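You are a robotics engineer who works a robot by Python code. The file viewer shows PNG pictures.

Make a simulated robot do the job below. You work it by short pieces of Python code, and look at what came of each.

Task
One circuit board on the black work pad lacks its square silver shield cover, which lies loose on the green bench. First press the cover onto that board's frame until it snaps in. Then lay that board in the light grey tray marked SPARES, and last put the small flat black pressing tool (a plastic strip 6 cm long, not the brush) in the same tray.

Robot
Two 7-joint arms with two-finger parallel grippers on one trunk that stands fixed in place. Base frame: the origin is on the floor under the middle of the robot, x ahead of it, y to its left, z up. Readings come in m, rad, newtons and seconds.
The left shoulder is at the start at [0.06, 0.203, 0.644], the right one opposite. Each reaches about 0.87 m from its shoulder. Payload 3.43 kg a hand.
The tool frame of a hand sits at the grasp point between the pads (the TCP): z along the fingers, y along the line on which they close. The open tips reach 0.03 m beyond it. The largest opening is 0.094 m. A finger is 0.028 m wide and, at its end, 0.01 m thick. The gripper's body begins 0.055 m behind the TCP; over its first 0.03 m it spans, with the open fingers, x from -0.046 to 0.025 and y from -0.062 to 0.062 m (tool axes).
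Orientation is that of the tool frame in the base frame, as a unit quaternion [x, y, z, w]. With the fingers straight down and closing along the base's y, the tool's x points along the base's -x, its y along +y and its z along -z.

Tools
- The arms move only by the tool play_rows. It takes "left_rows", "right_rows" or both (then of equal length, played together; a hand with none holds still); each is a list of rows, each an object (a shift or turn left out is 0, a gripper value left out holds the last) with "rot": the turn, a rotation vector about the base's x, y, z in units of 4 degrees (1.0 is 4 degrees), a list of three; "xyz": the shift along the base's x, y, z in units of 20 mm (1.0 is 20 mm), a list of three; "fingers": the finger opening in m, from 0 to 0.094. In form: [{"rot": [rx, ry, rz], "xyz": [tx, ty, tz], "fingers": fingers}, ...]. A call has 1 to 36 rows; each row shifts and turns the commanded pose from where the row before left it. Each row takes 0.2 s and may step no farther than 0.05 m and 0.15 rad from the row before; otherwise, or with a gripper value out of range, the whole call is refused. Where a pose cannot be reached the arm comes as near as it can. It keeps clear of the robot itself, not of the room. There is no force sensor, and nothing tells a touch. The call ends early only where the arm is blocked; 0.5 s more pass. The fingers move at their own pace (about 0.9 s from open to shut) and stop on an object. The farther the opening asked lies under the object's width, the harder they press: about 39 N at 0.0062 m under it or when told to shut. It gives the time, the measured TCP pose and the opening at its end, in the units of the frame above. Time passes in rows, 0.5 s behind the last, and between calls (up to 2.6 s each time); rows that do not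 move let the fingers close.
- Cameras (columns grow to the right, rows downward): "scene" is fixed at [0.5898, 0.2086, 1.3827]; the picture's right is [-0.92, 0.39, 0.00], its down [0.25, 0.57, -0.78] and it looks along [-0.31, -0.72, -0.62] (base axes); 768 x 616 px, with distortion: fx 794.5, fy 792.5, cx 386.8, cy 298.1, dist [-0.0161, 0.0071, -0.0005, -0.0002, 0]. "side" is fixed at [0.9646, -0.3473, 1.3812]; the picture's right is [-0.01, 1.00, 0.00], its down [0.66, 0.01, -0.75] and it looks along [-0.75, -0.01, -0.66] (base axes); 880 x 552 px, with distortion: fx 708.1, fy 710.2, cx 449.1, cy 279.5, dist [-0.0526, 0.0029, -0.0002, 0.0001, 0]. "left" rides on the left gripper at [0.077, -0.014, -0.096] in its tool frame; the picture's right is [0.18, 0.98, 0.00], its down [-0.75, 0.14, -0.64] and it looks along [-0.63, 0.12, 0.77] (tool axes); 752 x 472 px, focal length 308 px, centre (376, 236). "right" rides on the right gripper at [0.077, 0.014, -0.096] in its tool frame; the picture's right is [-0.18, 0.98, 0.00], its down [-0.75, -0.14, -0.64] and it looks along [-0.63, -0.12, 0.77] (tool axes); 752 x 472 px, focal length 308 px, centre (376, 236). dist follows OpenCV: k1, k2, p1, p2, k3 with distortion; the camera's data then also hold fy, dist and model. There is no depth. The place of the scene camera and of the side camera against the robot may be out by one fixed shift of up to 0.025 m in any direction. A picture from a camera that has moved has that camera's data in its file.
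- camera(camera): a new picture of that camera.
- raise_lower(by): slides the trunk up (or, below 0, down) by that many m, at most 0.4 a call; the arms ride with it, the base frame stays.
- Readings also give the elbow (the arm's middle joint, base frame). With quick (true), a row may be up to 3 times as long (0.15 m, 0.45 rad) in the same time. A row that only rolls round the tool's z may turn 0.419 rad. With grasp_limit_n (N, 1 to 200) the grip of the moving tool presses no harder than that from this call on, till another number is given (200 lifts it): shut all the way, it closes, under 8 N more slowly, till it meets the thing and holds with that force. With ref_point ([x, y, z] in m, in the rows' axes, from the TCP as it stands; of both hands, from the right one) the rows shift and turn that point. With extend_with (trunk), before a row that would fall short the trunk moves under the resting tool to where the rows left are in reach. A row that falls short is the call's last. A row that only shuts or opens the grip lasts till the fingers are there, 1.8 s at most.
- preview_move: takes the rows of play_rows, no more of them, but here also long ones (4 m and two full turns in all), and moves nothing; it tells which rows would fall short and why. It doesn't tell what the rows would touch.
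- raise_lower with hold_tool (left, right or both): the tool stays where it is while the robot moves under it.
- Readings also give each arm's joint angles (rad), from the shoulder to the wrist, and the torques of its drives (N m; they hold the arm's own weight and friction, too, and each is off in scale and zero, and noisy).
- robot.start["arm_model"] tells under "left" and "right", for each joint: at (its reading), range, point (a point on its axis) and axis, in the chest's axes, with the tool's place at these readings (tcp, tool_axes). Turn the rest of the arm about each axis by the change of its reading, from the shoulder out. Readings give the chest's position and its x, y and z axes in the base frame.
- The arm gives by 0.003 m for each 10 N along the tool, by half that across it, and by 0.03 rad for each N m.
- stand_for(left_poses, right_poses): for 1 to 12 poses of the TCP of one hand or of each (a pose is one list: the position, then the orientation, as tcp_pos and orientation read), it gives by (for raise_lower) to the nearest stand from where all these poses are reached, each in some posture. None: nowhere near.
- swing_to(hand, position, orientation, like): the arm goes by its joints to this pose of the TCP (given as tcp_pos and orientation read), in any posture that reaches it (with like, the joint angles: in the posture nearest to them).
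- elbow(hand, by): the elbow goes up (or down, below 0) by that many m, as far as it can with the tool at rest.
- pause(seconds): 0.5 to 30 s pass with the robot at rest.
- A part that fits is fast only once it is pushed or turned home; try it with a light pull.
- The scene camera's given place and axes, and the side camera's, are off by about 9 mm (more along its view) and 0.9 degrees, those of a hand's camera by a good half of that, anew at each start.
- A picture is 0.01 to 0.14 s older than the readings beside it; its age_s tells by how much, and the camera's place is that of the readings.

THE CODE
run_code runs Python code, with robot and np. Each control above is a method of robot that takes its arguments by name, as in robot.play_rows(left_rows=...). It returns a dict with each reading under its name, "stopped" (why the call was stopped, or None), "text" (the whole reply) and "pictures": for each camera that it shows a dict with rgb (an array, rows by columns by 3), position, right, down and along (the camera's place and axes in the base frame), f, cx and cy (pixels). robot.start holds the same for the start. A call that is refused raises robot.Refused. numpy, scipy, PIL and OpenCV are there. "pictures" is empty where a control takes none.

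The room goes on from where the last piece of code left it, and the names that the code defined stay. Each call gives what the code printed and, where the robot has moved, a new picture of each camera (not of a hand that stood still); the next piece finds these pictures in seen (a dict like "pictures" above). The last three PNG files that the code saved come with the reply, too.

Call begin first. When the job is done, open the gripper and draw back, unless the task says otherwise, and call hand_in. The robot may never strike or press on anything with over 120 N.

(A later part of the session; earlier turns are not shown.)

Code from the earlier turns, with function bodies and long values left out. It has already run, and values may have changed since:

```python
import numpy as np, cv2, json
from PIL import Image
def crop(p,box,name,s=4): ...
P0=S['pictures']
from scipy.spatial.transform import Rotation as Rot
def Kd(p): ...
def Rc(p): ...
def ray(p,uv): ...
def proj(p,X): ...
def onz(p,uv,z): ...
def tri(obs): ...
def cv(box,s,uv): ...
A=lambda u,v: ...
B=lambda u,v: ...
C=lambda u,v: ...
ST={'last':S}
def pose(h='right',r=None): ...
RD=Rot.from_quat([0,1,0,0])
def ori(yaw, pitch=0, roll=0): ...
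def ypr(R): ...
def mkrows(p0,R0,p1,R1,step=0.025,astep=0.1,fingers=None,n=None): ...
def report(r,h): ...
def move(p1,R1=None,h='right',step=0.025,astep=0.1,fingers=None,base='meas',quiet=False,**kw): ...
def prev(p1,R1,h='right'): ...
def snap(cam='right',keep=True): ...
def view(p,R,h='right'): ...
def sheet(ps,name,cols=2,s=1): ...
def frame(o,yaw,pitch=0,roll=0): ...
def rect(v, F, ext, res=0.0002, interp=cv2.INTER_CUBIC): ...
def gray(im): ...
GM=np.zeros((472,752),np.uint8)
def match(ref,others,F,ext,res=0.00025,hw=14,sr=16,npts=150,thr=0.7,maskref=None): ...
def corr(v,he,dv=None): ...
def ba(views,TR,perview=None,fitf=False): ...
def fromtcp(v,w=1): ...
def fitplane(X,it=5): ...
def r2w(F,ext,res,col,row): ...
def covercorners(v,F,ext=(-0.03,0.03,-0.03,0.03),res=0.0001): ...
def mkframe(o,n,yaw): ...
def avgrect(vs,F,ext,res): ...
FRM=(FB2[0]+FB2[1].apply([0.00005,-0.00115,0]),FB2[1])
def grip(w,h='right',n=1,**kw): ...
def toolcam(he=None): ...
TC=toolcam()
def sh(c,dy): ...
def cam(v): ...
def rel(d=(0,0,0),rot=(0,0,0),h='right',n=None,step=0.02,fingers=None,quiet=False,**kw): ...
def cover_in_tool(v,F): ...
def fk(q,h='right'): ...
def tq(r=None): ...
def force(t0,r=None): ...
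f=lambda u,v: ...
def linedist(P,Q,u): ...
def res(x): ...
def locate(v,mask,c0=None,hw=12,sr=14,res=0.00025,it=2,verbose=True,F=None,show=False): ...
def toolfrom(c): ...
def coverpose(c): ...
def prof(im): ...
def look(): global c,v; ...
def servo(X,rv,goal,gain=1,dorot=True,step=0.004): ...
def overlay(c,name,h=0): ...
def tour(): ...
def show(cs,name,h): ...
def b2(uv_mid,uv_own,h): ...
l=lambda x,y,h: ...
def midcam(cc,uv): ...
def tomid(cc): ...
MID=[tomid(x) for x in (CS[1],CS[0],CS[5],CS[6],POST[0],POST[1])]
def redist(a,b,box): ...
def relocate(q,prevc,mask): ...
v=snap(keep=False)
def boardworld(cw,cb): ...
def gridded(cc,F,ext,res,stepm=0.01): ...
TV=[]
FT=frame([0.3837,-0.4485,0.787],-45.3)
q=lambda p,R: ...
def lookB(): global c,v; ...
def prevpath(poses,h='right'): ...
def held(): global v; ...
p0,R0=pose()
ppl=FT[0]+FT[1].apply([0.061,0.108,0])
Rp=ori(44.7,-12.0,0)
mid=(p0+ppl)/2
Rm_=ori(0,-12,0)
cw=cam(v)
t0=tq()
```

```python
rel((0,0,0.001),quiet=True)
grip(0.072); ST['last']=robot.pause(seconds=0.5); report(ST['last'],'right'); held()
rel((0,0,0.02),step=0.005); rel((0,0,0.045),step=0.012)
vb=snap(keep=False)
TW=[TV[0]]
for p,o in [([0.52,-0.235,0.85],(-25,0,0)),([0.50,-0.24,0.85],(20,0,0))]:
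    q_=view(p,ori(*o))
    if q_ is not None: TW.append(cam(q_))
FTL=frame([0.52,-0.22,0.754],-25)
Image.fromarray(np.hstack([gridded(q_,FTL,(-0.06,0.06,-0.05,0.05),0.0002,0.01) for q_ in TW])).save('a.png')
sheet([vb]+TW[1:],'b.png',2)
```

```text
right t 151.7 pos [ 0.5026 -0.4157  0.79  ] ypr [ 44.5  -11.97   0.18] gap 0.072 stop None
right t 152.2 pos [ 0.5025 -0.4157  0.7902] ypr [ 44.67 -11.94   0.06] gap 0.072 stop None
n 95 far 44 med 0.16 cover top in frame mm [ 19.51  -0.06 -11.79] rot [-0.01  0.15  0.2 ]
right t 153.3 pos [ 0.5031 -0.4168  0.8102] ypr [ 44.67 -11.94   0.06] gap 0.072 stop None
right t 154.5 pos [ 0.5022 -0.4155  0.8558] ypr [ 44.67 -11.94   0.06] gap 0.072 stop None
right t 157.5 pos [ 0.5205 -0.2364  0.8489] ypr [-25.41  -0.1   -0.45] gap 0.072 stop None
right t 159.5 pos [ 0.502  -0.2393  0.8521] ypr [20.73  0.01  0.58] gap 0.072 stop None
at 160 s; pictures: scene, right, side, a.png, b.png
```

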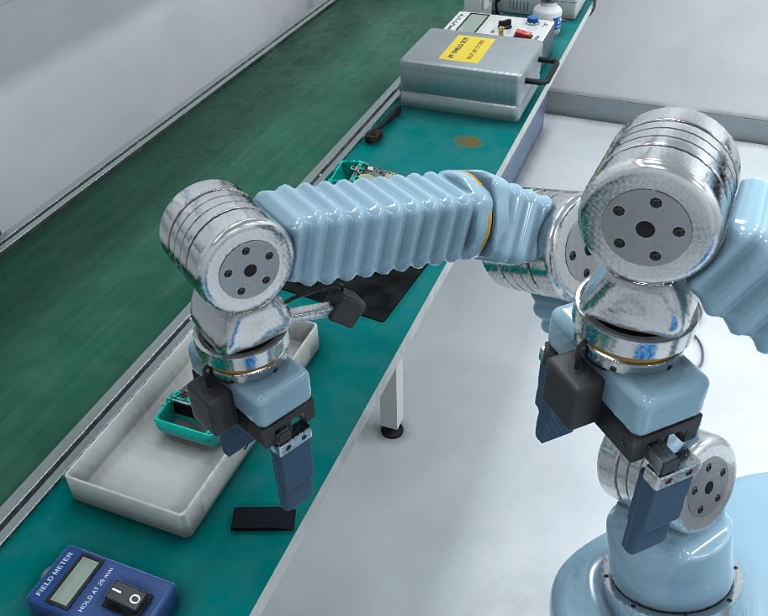

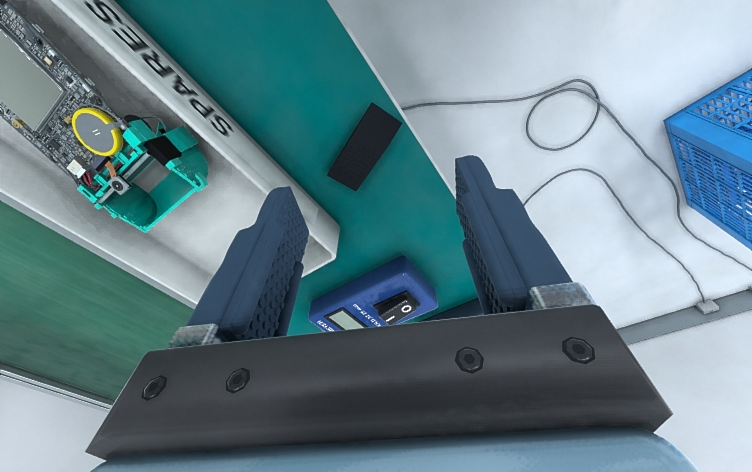

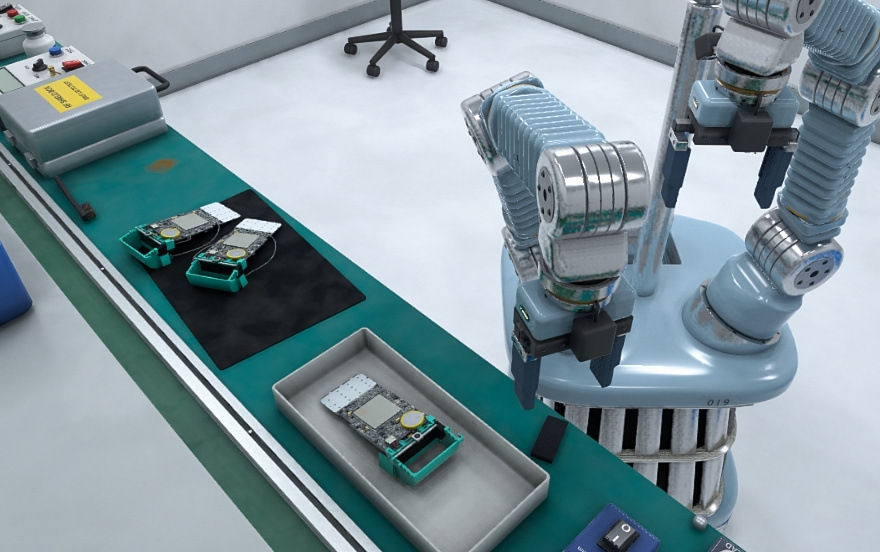

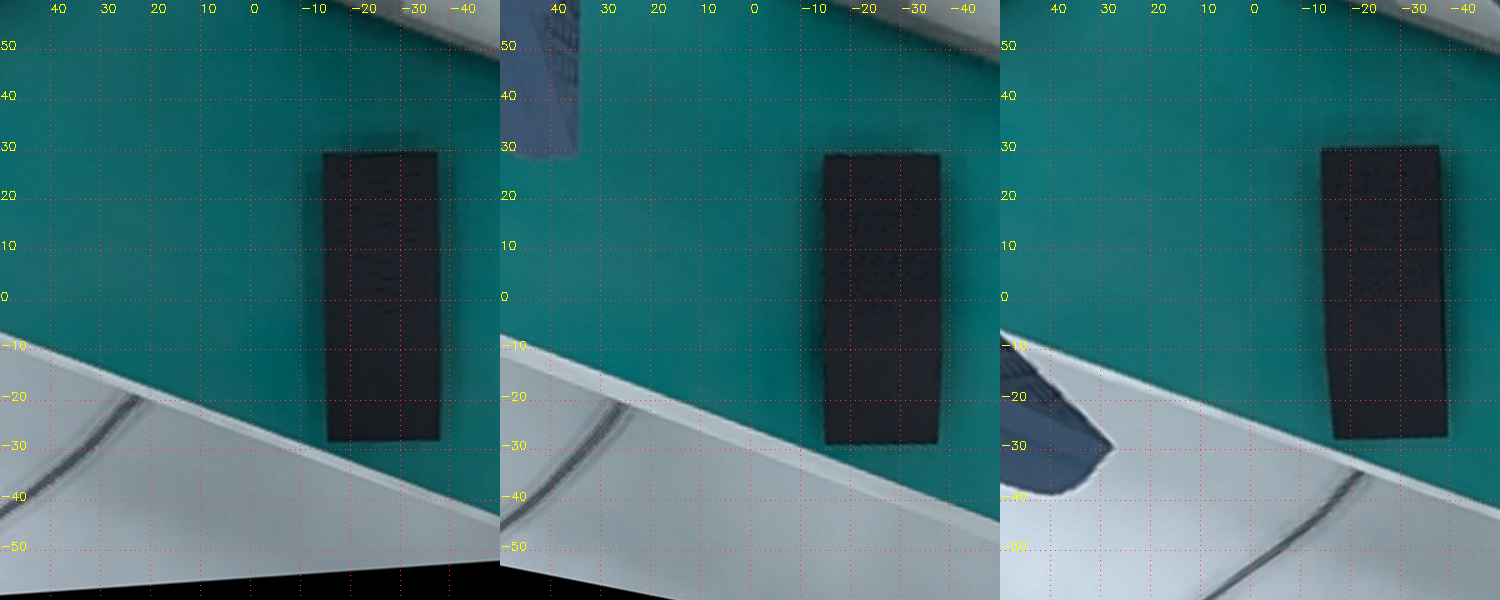

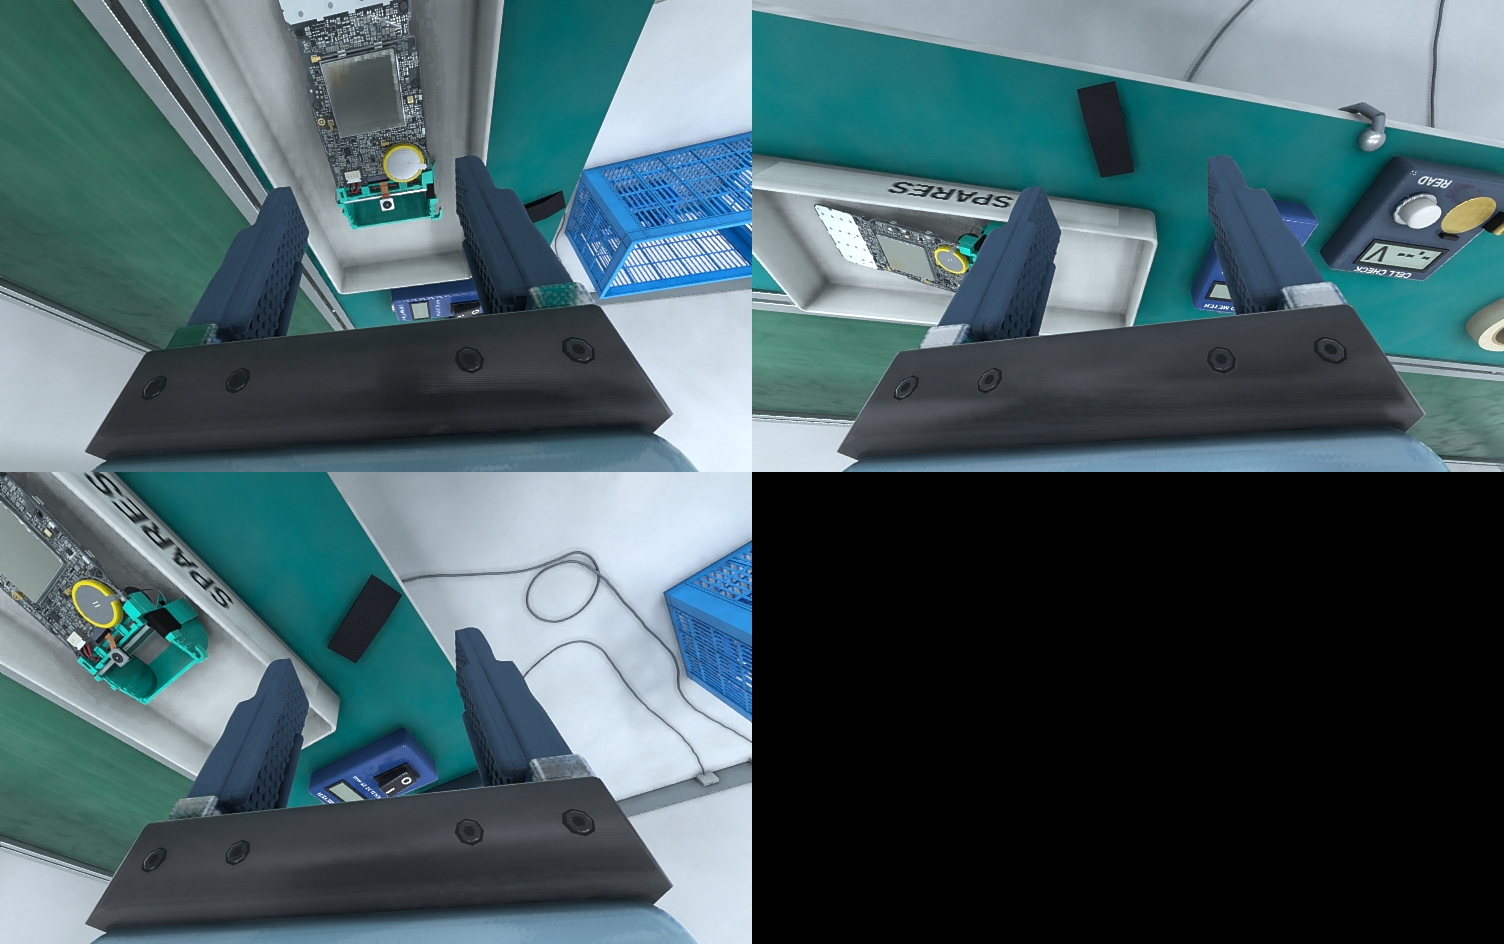

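```python
pt=FTL[0]+FTL[1].apply([0.006,-0.0265,0]); Rt=ori(-24.7)
move([pt[0],pt[1],0.835],Rt,fingers=0.042)
move([pt[0],pt[1],0.797],Rt,step=0.008)
v=snap(keep=False)
def toolview(v,z,name):
    k=dict(TC); k['rgb']=v['rgb']
    Image.fromarray(gridded(k,(np.array([0,0,z]),RD.inv()),(-0.05,0.05,-0.04,0.04),0.00015,0.01)).save(name)
toolview(v,pose()[0][2]-0.755,'a.png')
```

```text
right t 161.6 pos [ 0.5116 -0.247   0.835 ] ypr [-25.07   0.25   0.06] gap 0.0421 stop None
right t 162.9 pos [ 0.5151 -0.2461  0.7975] ypr [-25.07  -0.09   0.14] gap 0.0421 stop None
at 163 s; pictures: scene, right, side, a.png
```

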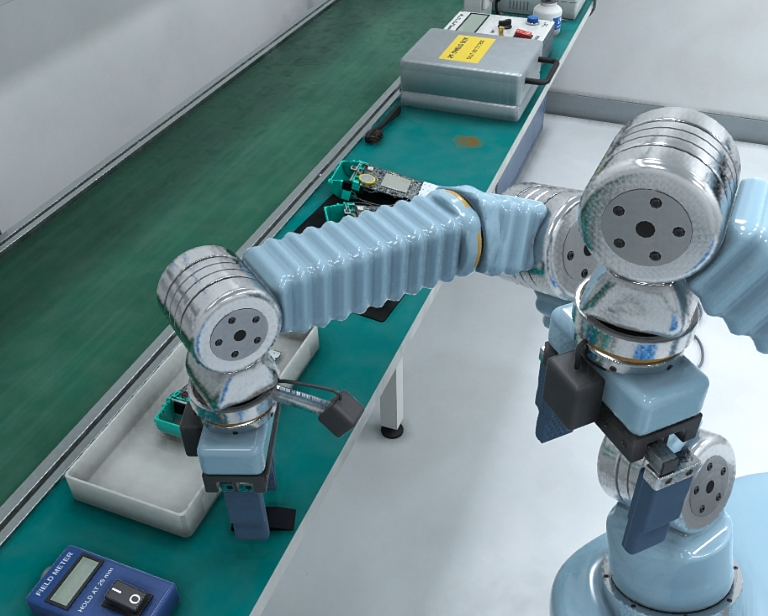

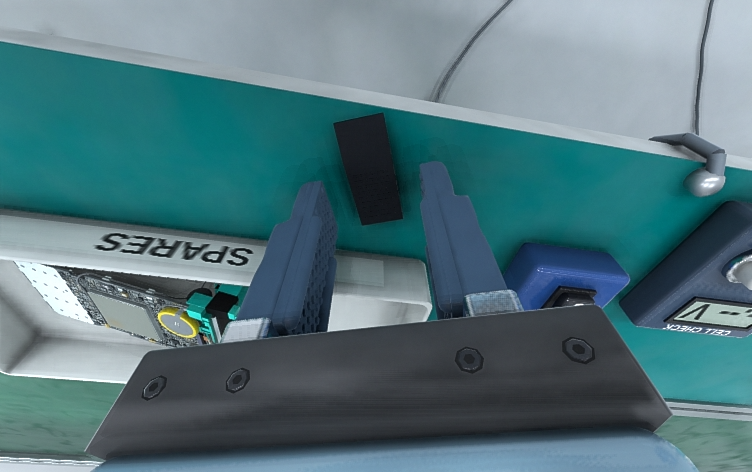

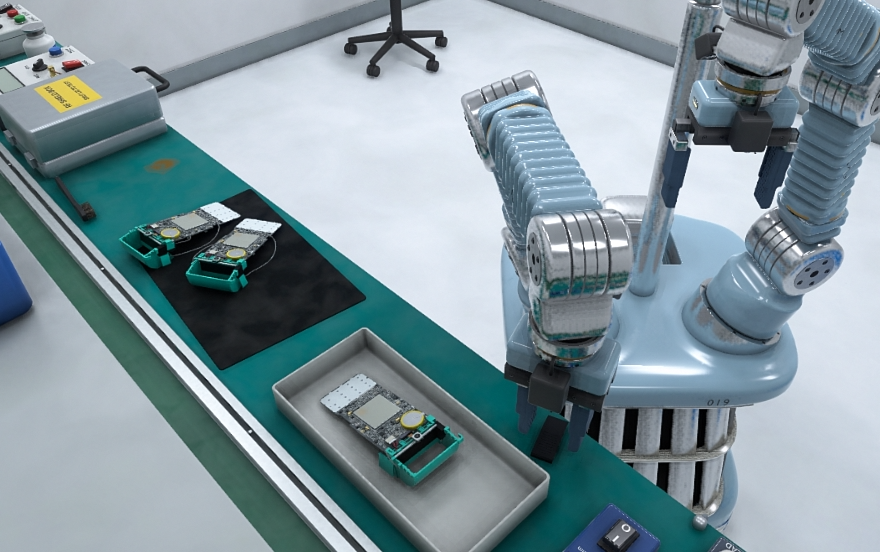

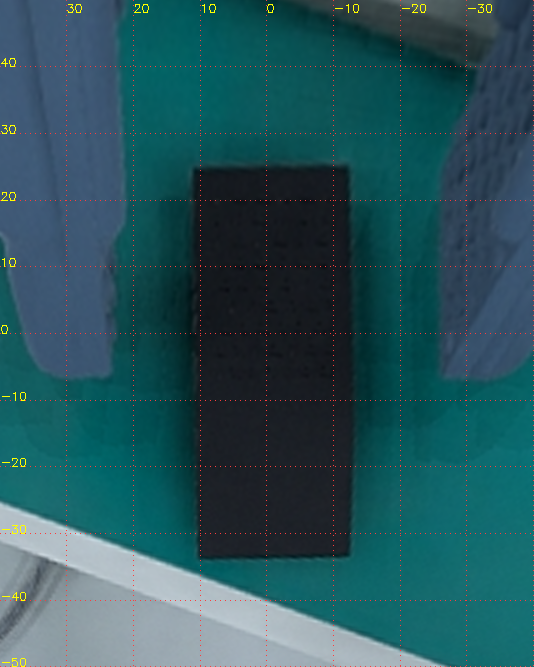

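```python
rel(FTL[1].apply([0,-0.001,0])+[0,0,0.785-pose()[0][2]],step=0.004); t0=tq()
for i in range(9):
    rel((0,0,-0.001),quiet=True); F=force(t0); print(F.round(1),pose()[0])
    if F[2]>2.2: break
rel((0,0,0.0012),quiet=True); zt_=pose()[0][2]
grip(0.0,grasp_limit_n=25); ST['last']=robot.pause(seconds=0.6); report(ST['last'],'right')
va=snap(keep=False)
rel((0,0,0.006),step=0.002); vb=snap(keep=False)
rel((0,0,0.008),step=0.004); ST['last']=robot.pause(seconds=1.5); report(ST['last'],'right'); vc=snap(keep=False)
sheet([q_['rgb'][100:270,290:470] for q_ in (va,vb,vc)],'a.png',3,3)
```

```text
right t 164.0 pos [ 0.514  -0.2468  0.7843] ypr [-25.07  -0.09   0.14] gap 0.0421 stop None
[0.  0.2 0.2] [ 0.5144 -0.2462  0.783 ]
[-1.1 -1.   0.8] [ 0.5143 -0.2463  0.7826]
[-0.1  0.2  0.1] [ 0.5141 -0.2468  0.7815]
[0.1 0.2 0.2] [ 0.5131 -0.2465  0.7813]
[-3.9  0.2  2.7] [ 0.5142 -0.2464  0.7805]
right t 168.7 pos [ 0.5142 -0.2455  0.7806] ypr [-24.6    0.04  -0.36] gap 0.0221 stop None
right t 169.3 pos [ 0.5146 -0.2464  0.7806] ypr [-24.6   -0.07  -0.34] gap 0.0221 stop None
right t 170.6 pos [ 0.5152 -0.2453  0.7862] ypr [-24.71  -0.07  -0.34] gap 0.0221 stop None
right t 171.3 pos [ 0.5138 -0.2442  0.7934] ypr [-24.71  -0.07  -0.34] gap 0.0221 stop None
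right t 172.8 pos [ 0.5138 -0.2443  0.7932] ypr [-24.71  -0.07  -0.34] gap 0.0221 stop None
at 173 s; pictures: scene, right, side, a.png
```

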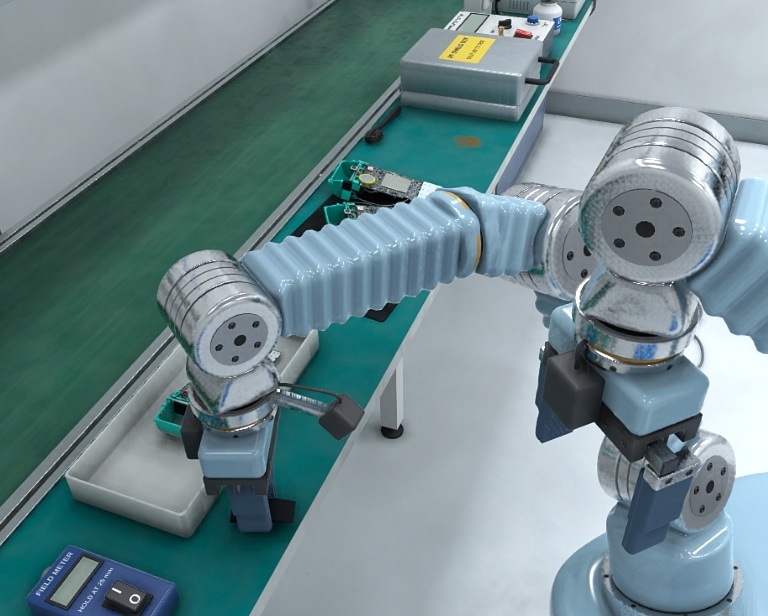

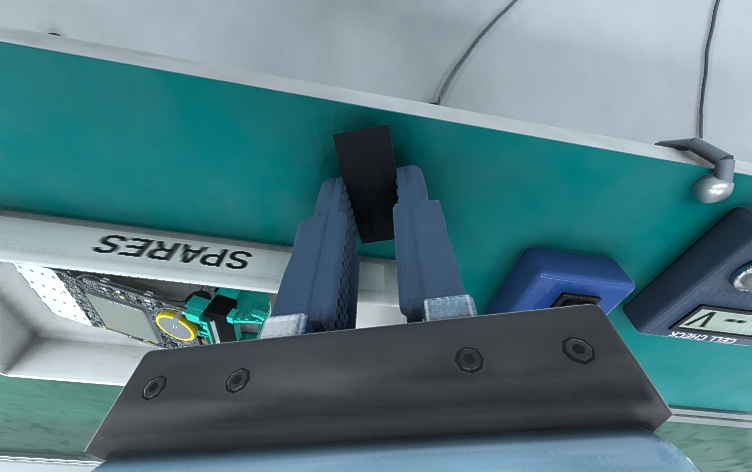

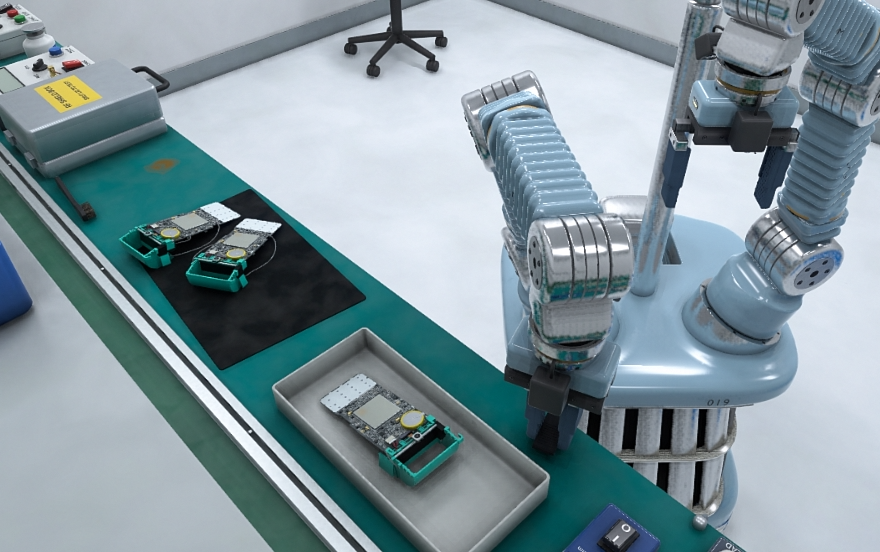

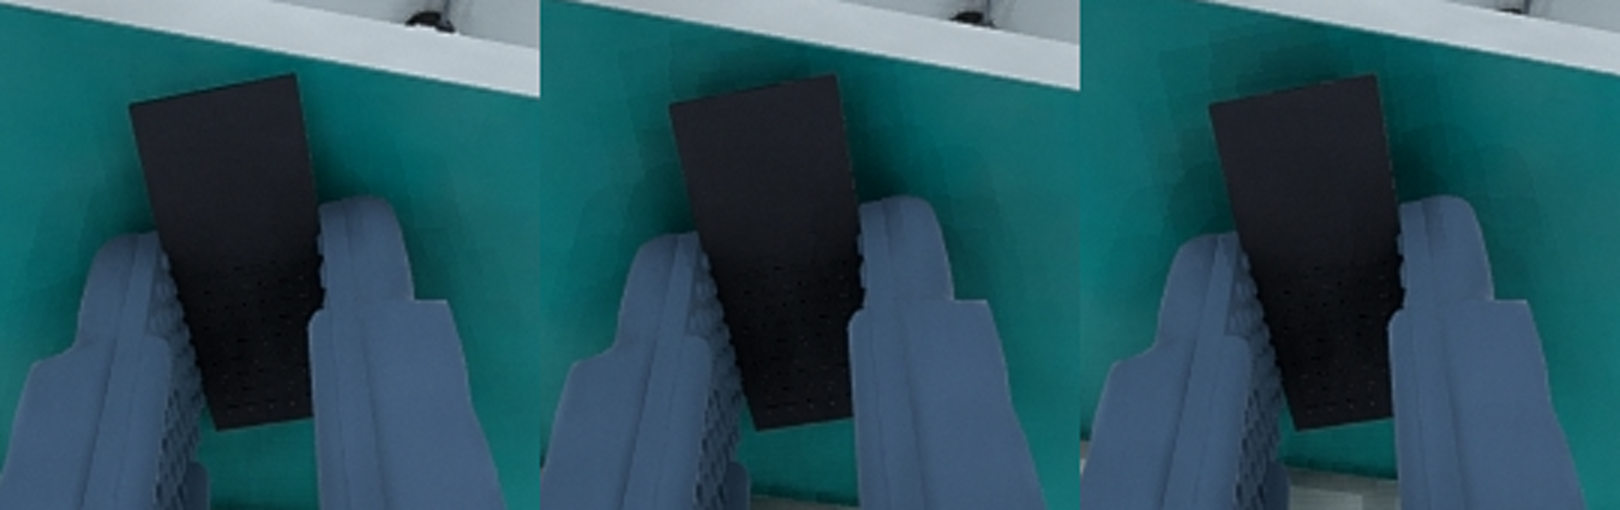

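```python
ptp=FT[0]+FT[1].apply([0.064,0.229,0]); ptp[2]=0.835; Rtp=ori(-45.3)
p0,R0=pose()
prevpath([(np.r_[p0[:2],0.835],R0),(ptp,Rtp),(np.r_[ptp[:2],0.783],Rtp)])
rel(FT[1].apply([0.010,0,0.006]),step=0.005)
for i in range(3):
    rel((0,0,0.012),step=0.004)
    if ST['last']['right_finger_gap']<0.018: break
if ST['last']['right_finger_gap']>0.018:
    move(ptp,Rtp,step=0.01,astep=0.05)
v=snap(keep=False); cw=cam(v); Image.fromarray(gridded(cw,FT,(-0.04,0.16,0.10,0.34),0.0003,0.02)).save('a.png')
```

```text
6 right hand would fall short: row 4 (row 4: joint 6 at its end (1 is at the shoulder); short by 0.019 m and 0.052 rad; another posture of the arm reaches the last pose; with extend_with the robot looks for a place from which the rows are in reach)
right t 173.8 pos [ 0.5213 -0.254   0.8004] ypr [-24.71   0.04  -0.36] gap 0.0221 stop None
right t 174.8 pos [ 0.5214 -0.2536  0.813 ] ypr [-24.82   0.06  -0.25] gap 0.0221 stop None
right t 175.9 pos [ 0.5197 -0.2547  0.8239] ypr [-24.71  -0.07  -0.34] gap 0.0221 stop None
right t 176.9 pos [ 0.5193 -0.2525  0.837 ] ypr [-24.71  -0.07  -0.34] gap 0.0221 stop None
right t 179.4 pos [ 0.5805 -0.3197  0.8334] ypr [-41.58  -0.49   0.31] gap 0.0221 stop None
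at 179 s; pictures: scene, right, side, a.png
```

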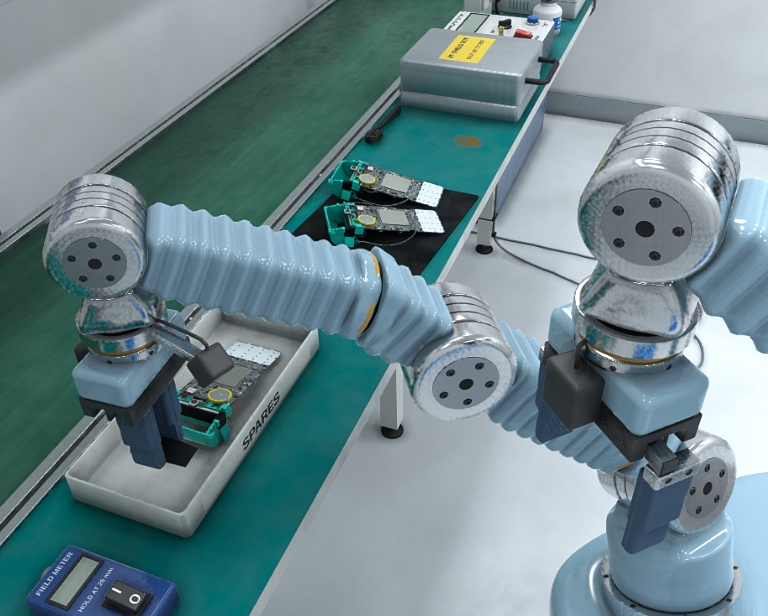

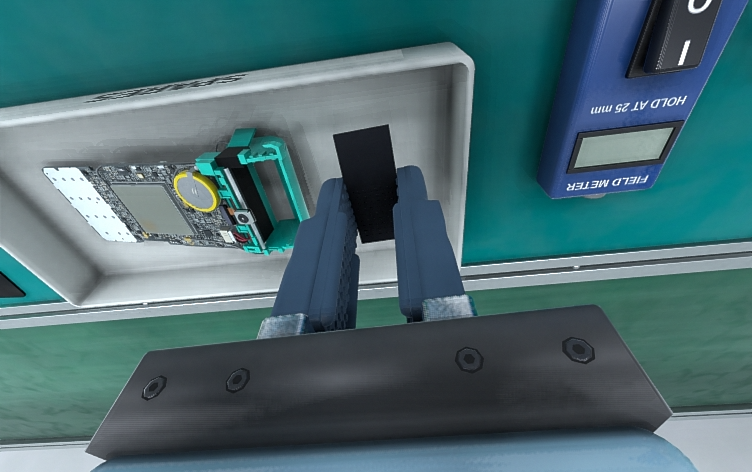

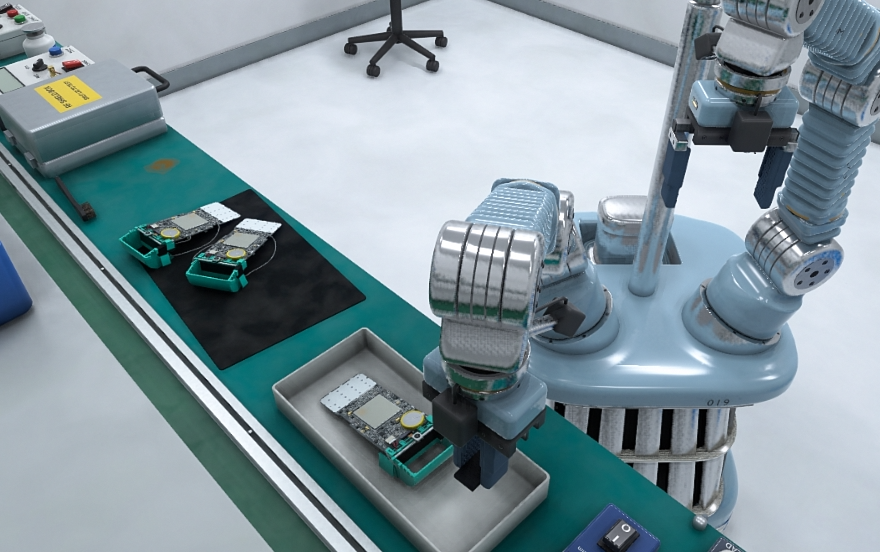

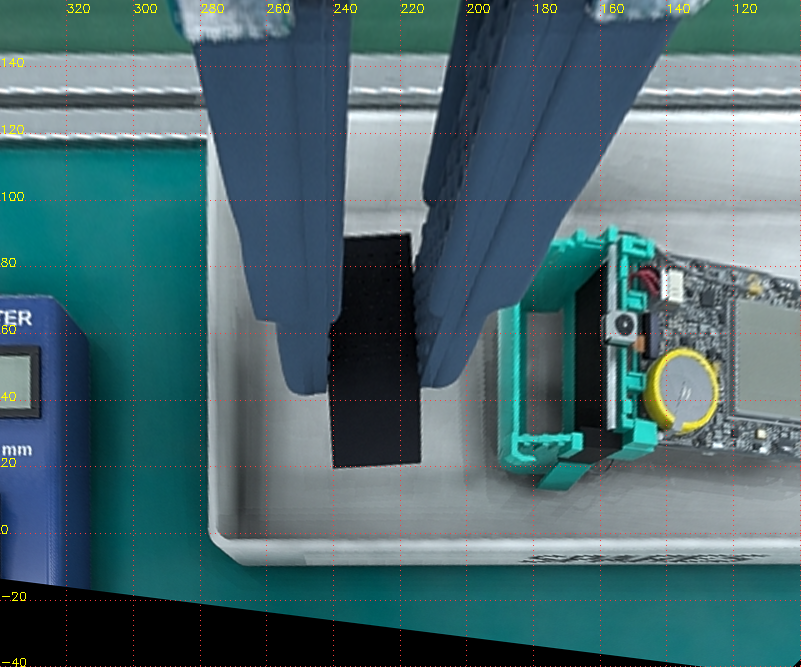

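```python
print(ST['last']['text'])
p0,R0=pose(); print(FT[1].inv().apply(p0-FT[0]))
ptp=FT[0]+FT[1].apply([0.054,0.232,0]); ptp[2]=0.79
prevpath([(p0+[0,0,-0.015],R0),(ptp,ori(-43)),(ptp+[0,0,-0.009],ori(-43))])
```

```text
time: 179.4
left_tcp_pos: [0.307, -0.0579, 0.9396]
left_orientation: [0.0, 1.0, 0.001, 0.0]
left_finger_gap: 0.0942
left_joint angles: [-1.243, 0.44, -0.354, 0.99, -0.075, 2.011, 0.876]
left_joint torques: [-2.82, -7.65, -0.5, -5.66, 0.0, 0.02, 0.1]
left_elbow: [0.1316, 0.1498, 0.9788]
right_tcp_pos: [0.5805, -0.3197, 0.8334]
right_orientation: [0.355, 0.935, 0.001, 0.005]
right_finger_gap: 0.0221
right_joint angles: [-0.171, 0.721, -0.496, 0.41, -0.024, 1.991, 0.511]
right_joint torques: [-6.24, -16.36, -0.17, -5.75, -0.04, -0.02, 0.08]
right_elbow: [0.3093, -0.2618, 0.8785]
right hand out of reach, approached as far as the arm can: row 10 (row 10: joint 6 at its end (1 is at the shoulder); short by 0.009 m and 0.035 rad)
right joints allow a turn about the tool's z of: [2.618, -3.491]
trunk travel left (down, up): [-0.199, 0.051]
chest position: [0.0009, -0.0015, 0.6438]
chest axes: [[1.0, 0.0, -0.0021], [0.0, 1.0, 0.0009], [0.0021, -0.0009, 1.0]]
[0.0469 0.2305 0.0464]
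3 every row is in reach
at 179 s; pictures: scene, side
```

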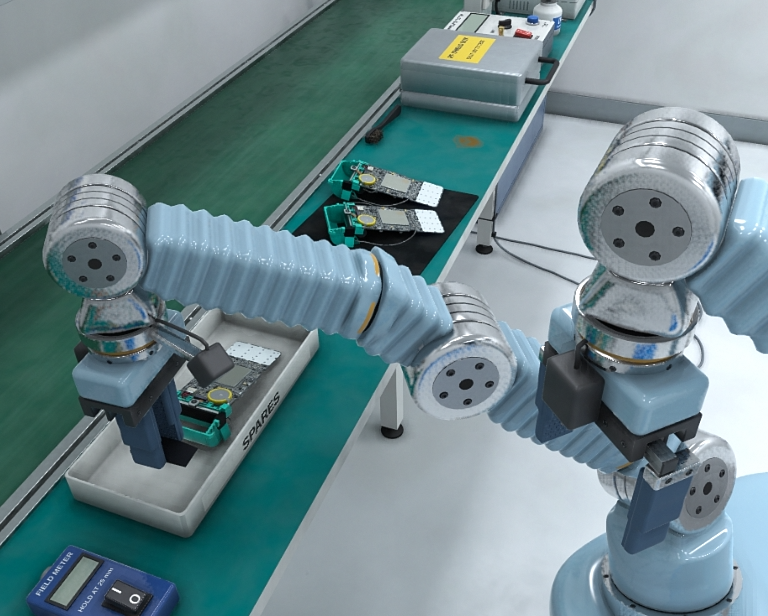

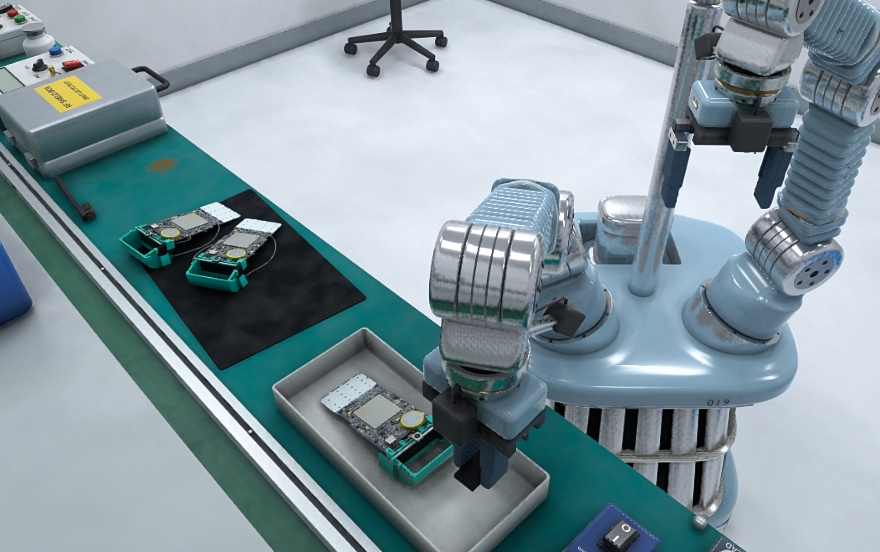

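```python
rel((0,0,-0.012),step=0.004); print(FT[1].inv().apply(pose()[0]-FT[0]))
move(ptp+[0,0,0.012],ori(-43),step=0.005); print(FT[1].inv().apply(pose()[0]-FT[0]))
move(ptp+[0,0,-0.002],ori(-43),step=0.004); print(FT[1].inv().apply(pose()[0]-FT[0]),ST['last']['right_elbow'])
t0=tq()
for i in range(11):
    rel((0,0,-0.001),quiet=True); F=force(t0); print(F.round(1),pose()[0])
    if F[2]>2.2: break
```

```text
right t 180.3 pos [ 0.5806 -0.3199  0.8207] ypr [-41.58  -0.49   0.31] gap 0.0221 stop None
[0.0471 0.2304 0.0337]
right t 181.6 pos [ 0.586  -0.3237  0.8014] ypr [-42.92   0.3    0.13] gap 0.0221 stop None
[0.0536 0.2316 0.0144]
right t 182.7 pos [ 0.5866 -0.3245  0.7886] ypr [-43.18  -0.04  -0.11] gap 0.0221 stop None
[0.0546 0.2314 0.0016] [0.2874, -0.2586, 0.8974]
[-0.5 -0.4  0.8] [ 0.5854 -0.3242  0.7884]
[0.2 0.3 0.2] [ 0.5869 -0.3247  0.7867]
[0.2 0.2 0.2] [ 0.5879 -0.3241  0.7856]
[-0.6 -0.5  0.8] [ 0.5873 -0.3241  0.7849]
[-0.2  0.8  2.4] [ 0.5867 -0.3219  0.7835]
at 185 s; pictures: scene, right, side
```

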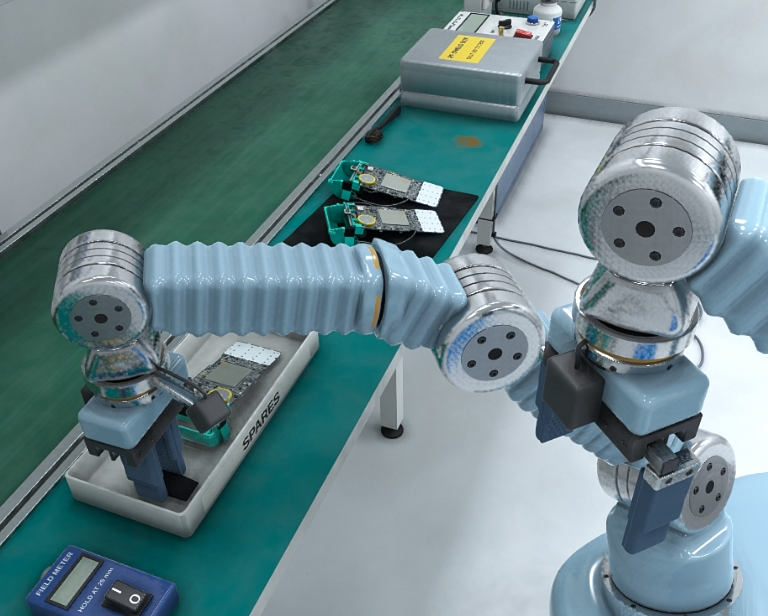

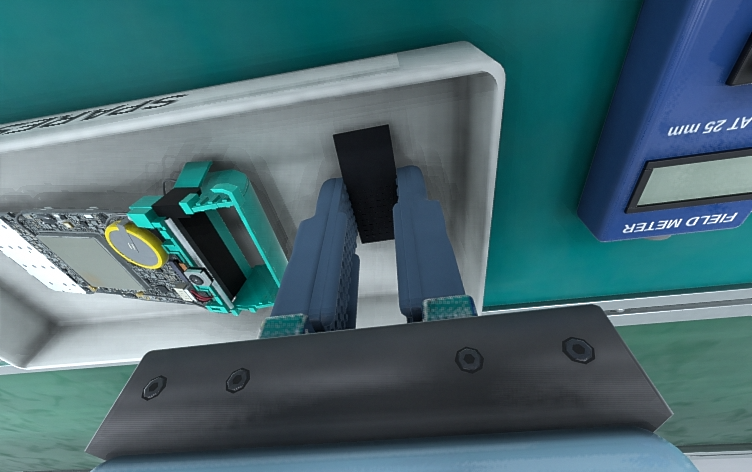

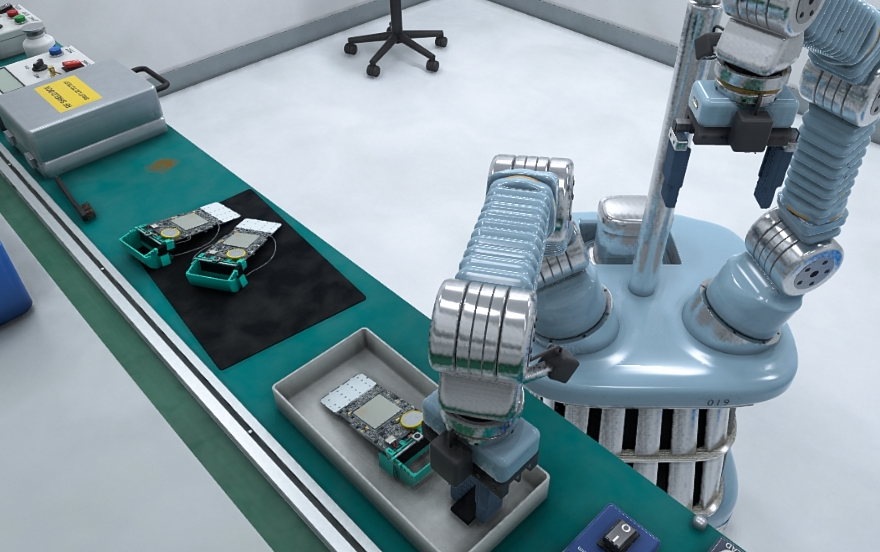

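```python
grip(0.033,grasp_limit_n=200); ST['last']=robot.pause(seconds=0.5)
rel((0,0,0.012),step=0.004)
p0,R0=pose()
a=p0+FT[1].apply([-0.015,0,0.036]); b=np.array([0.49,-0.37,0.88])
prevpath([(a,R0),(b,ori(-43,-5))])
move(a,R0,step=0.008)
move(b,ori(-43,-5),step=0.015)
grip(0.094)
vf=snap(keep=False); cw=cam(vf)
# locate the board in the tray and look at the cover's seat
BT=(FT[0]+FT[1].apply([0.061,0.092,0.7705-0.787]),Rot.from_euler('ZYX',[44.5,-12,0],degrees=True))
BW=BT; HM=GM
k=dict(cw); Rm=(FRM[1]*BW[1].inv()).as_matrix(); k['position']=FRM[0]+Rm@(cw['position']-BW[0]); k['right'],k['down'],k['along']=(Rm@Rc(cw)).T
c=locate(vf,GM,c0=k,sr=26,it=3); Bf=boardworld(cw,c); print(FT[1].inv().apply(Bf[0]-FT[0]),Bf[1].as_euler('ZYX',degrees=True))
show([c,MID[1]],'a.png',0.002)
```

```text
right t 185.7 pos [ 0.5867 -0.323   0.784 ] ypr [-43.33   0.     0.  ] gap 0.0332 stop None
right t 187.2 pos [ 0.5856 -0.3236  0.7951] ypr [-43.33   0.     0.  ] gap 0.0332 stop None
4 every row is in reach
right t 188.5 pos [ 0.576  -0.3131  0.8322] ypr [-43.33  -0.15  -0.06] gap 0.0332 stop None
right t 190.7 pos [ 0.4892 -0.3705  0.8805] ypr [-42.75  -4.64   0.09] gap 0.0332 stop None
right t 191.5 pos [ 0.4897 -0.3706  0.8806] ypr [-42.74  -5.13  -0.21] gap 0.0941 stop None
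n 100 far 50 med 0.16 [ 0.0598  0.0924 -0.0148] [ 44.4499 -12.2264   0.3373]
at 192 s; pictures: scene, right, side, a.png
```

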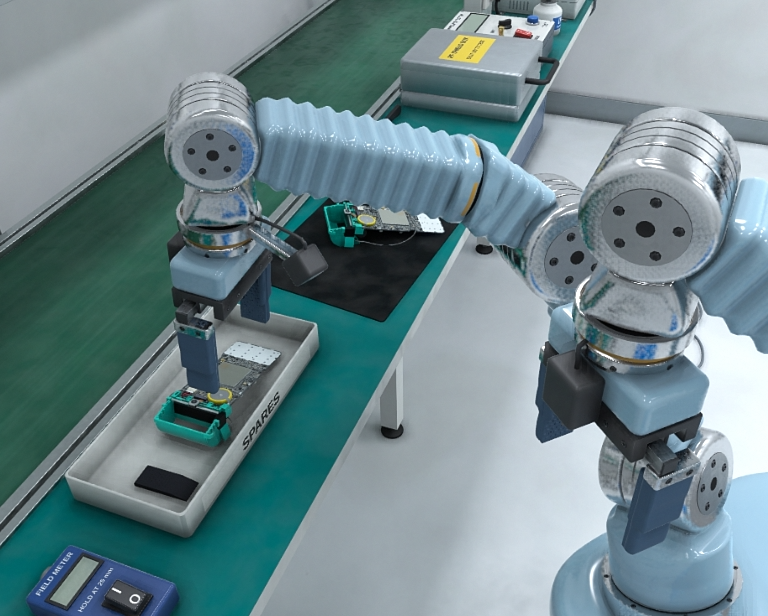

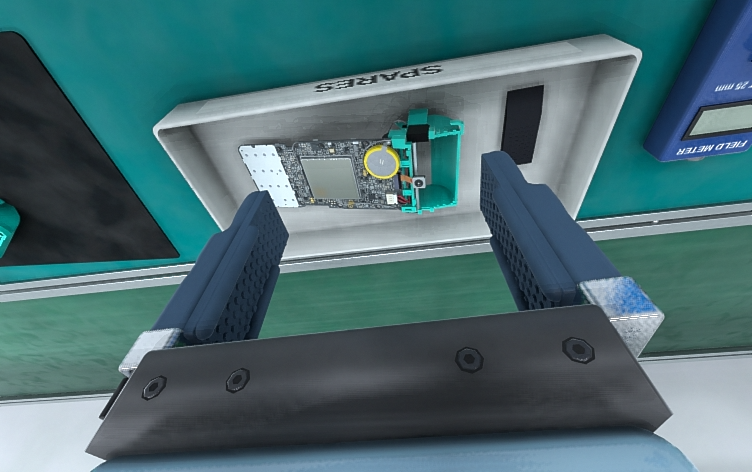

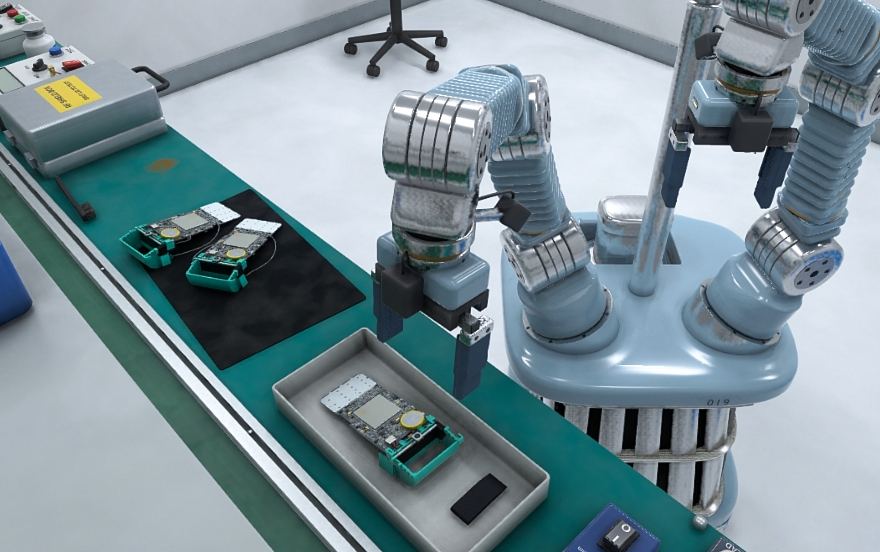

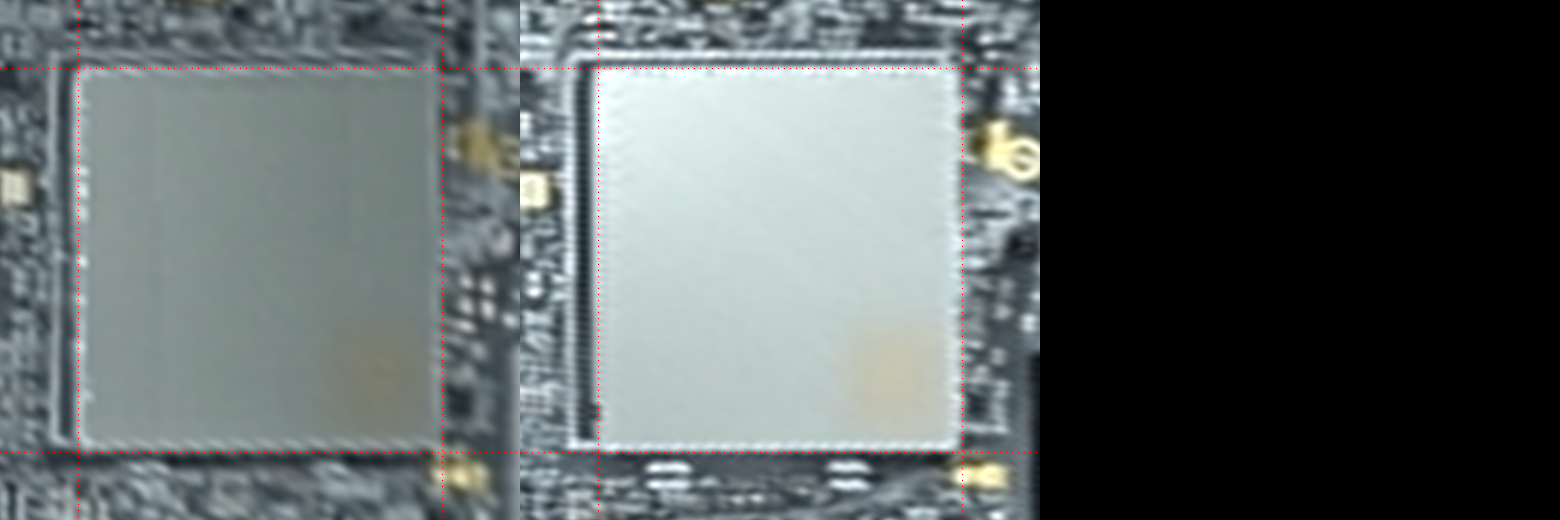

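```python
prev([0.28,-0.36,0.93],ori(0))
move([0.28,-0.36,0.93],ori(0))
ST['last']=robot.pause(seconds=2)
sd=snap('side',False); sc=snap('scene',False)
sheet([P0['side'],sd],'a.png',2); sheet([P0['scene'],sc],'b.png',2)
```

```text
every row is in reach
right t 194.1 pos [ 0.2799 -0.3609  0.9283] ypr [-0.11  0.    0.23] gap 0.0941 stop None
at 196 s; pictures: scene, right, side, a.png, b.png
```

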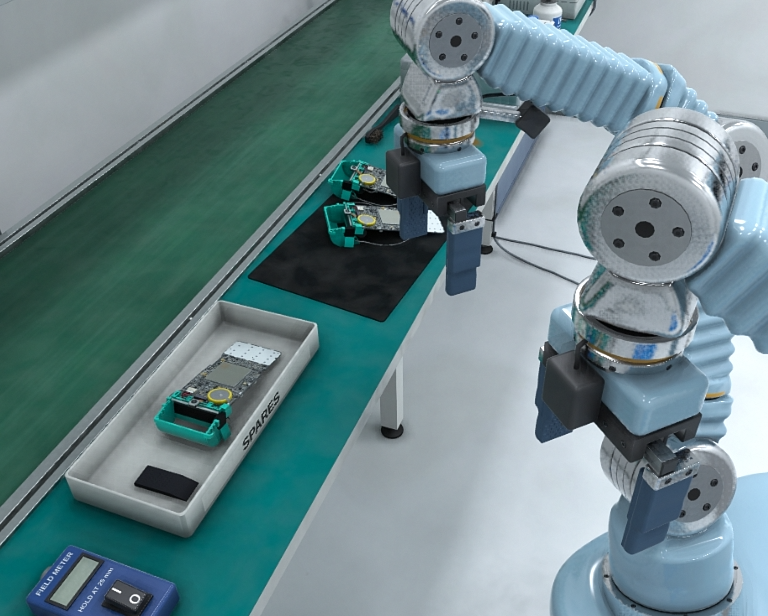

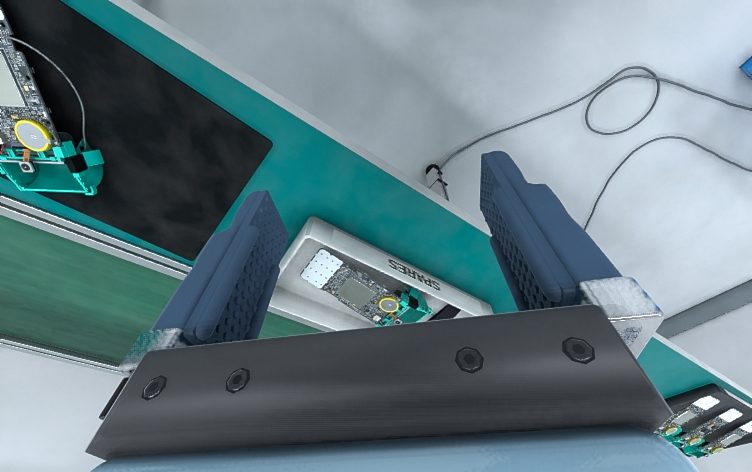

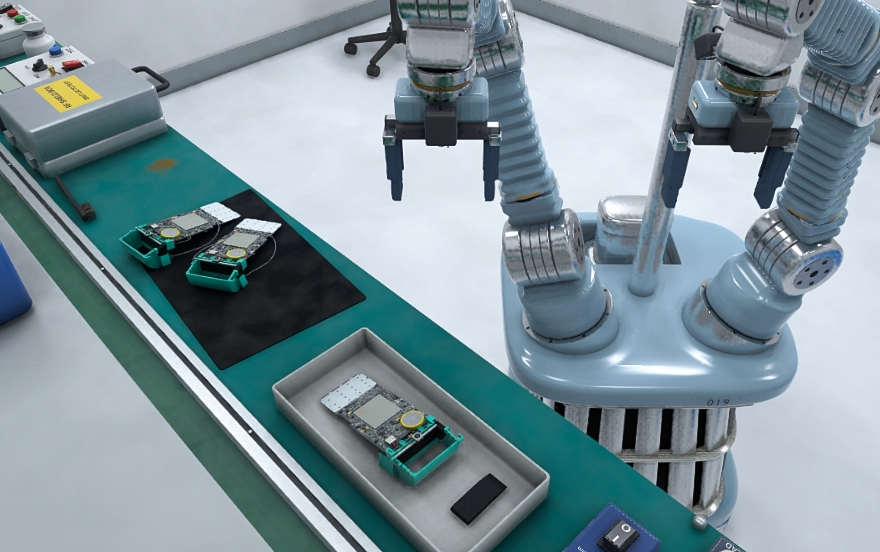

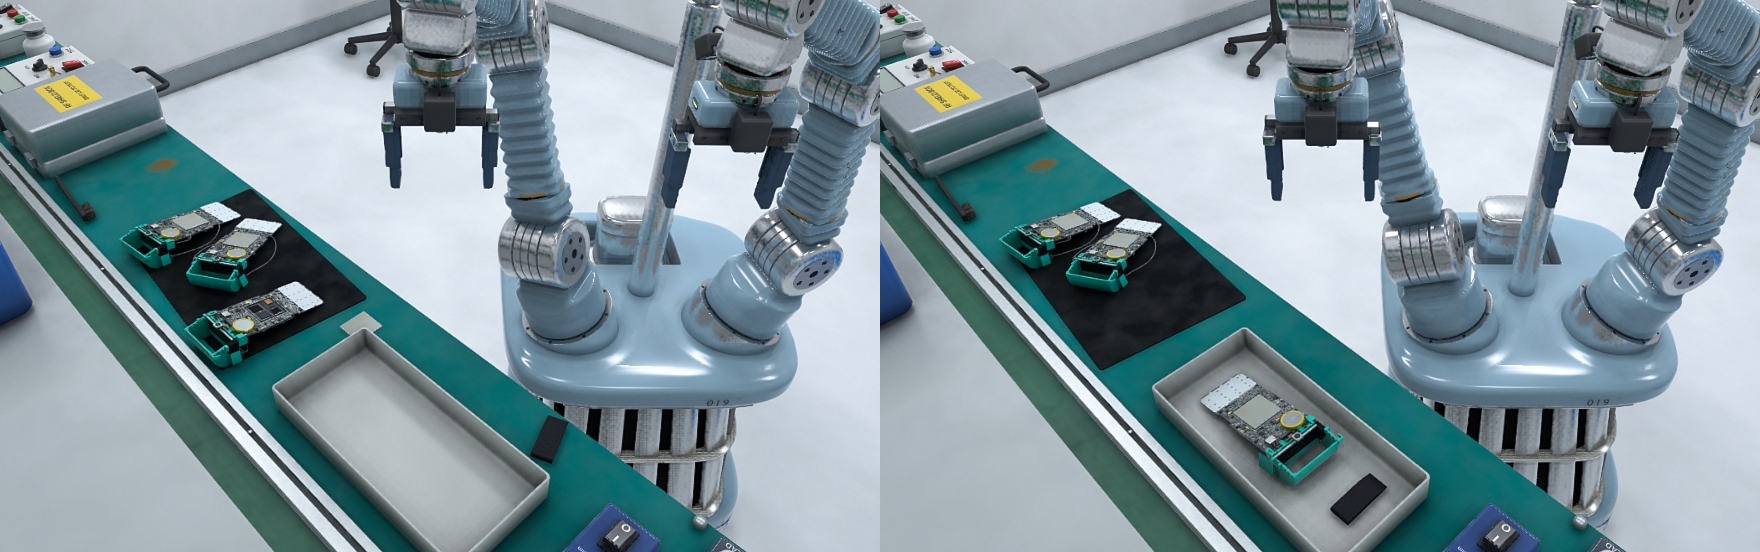

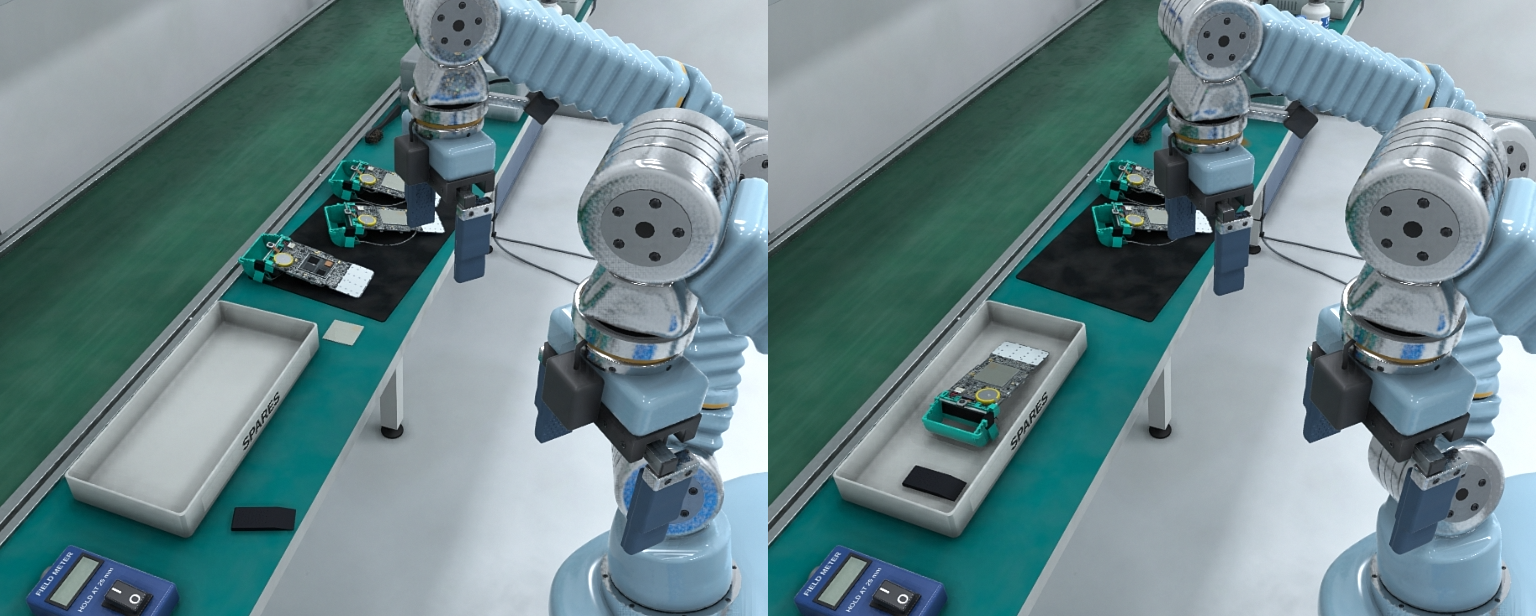

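Request:
hand_in()

```text
Handed in.
```

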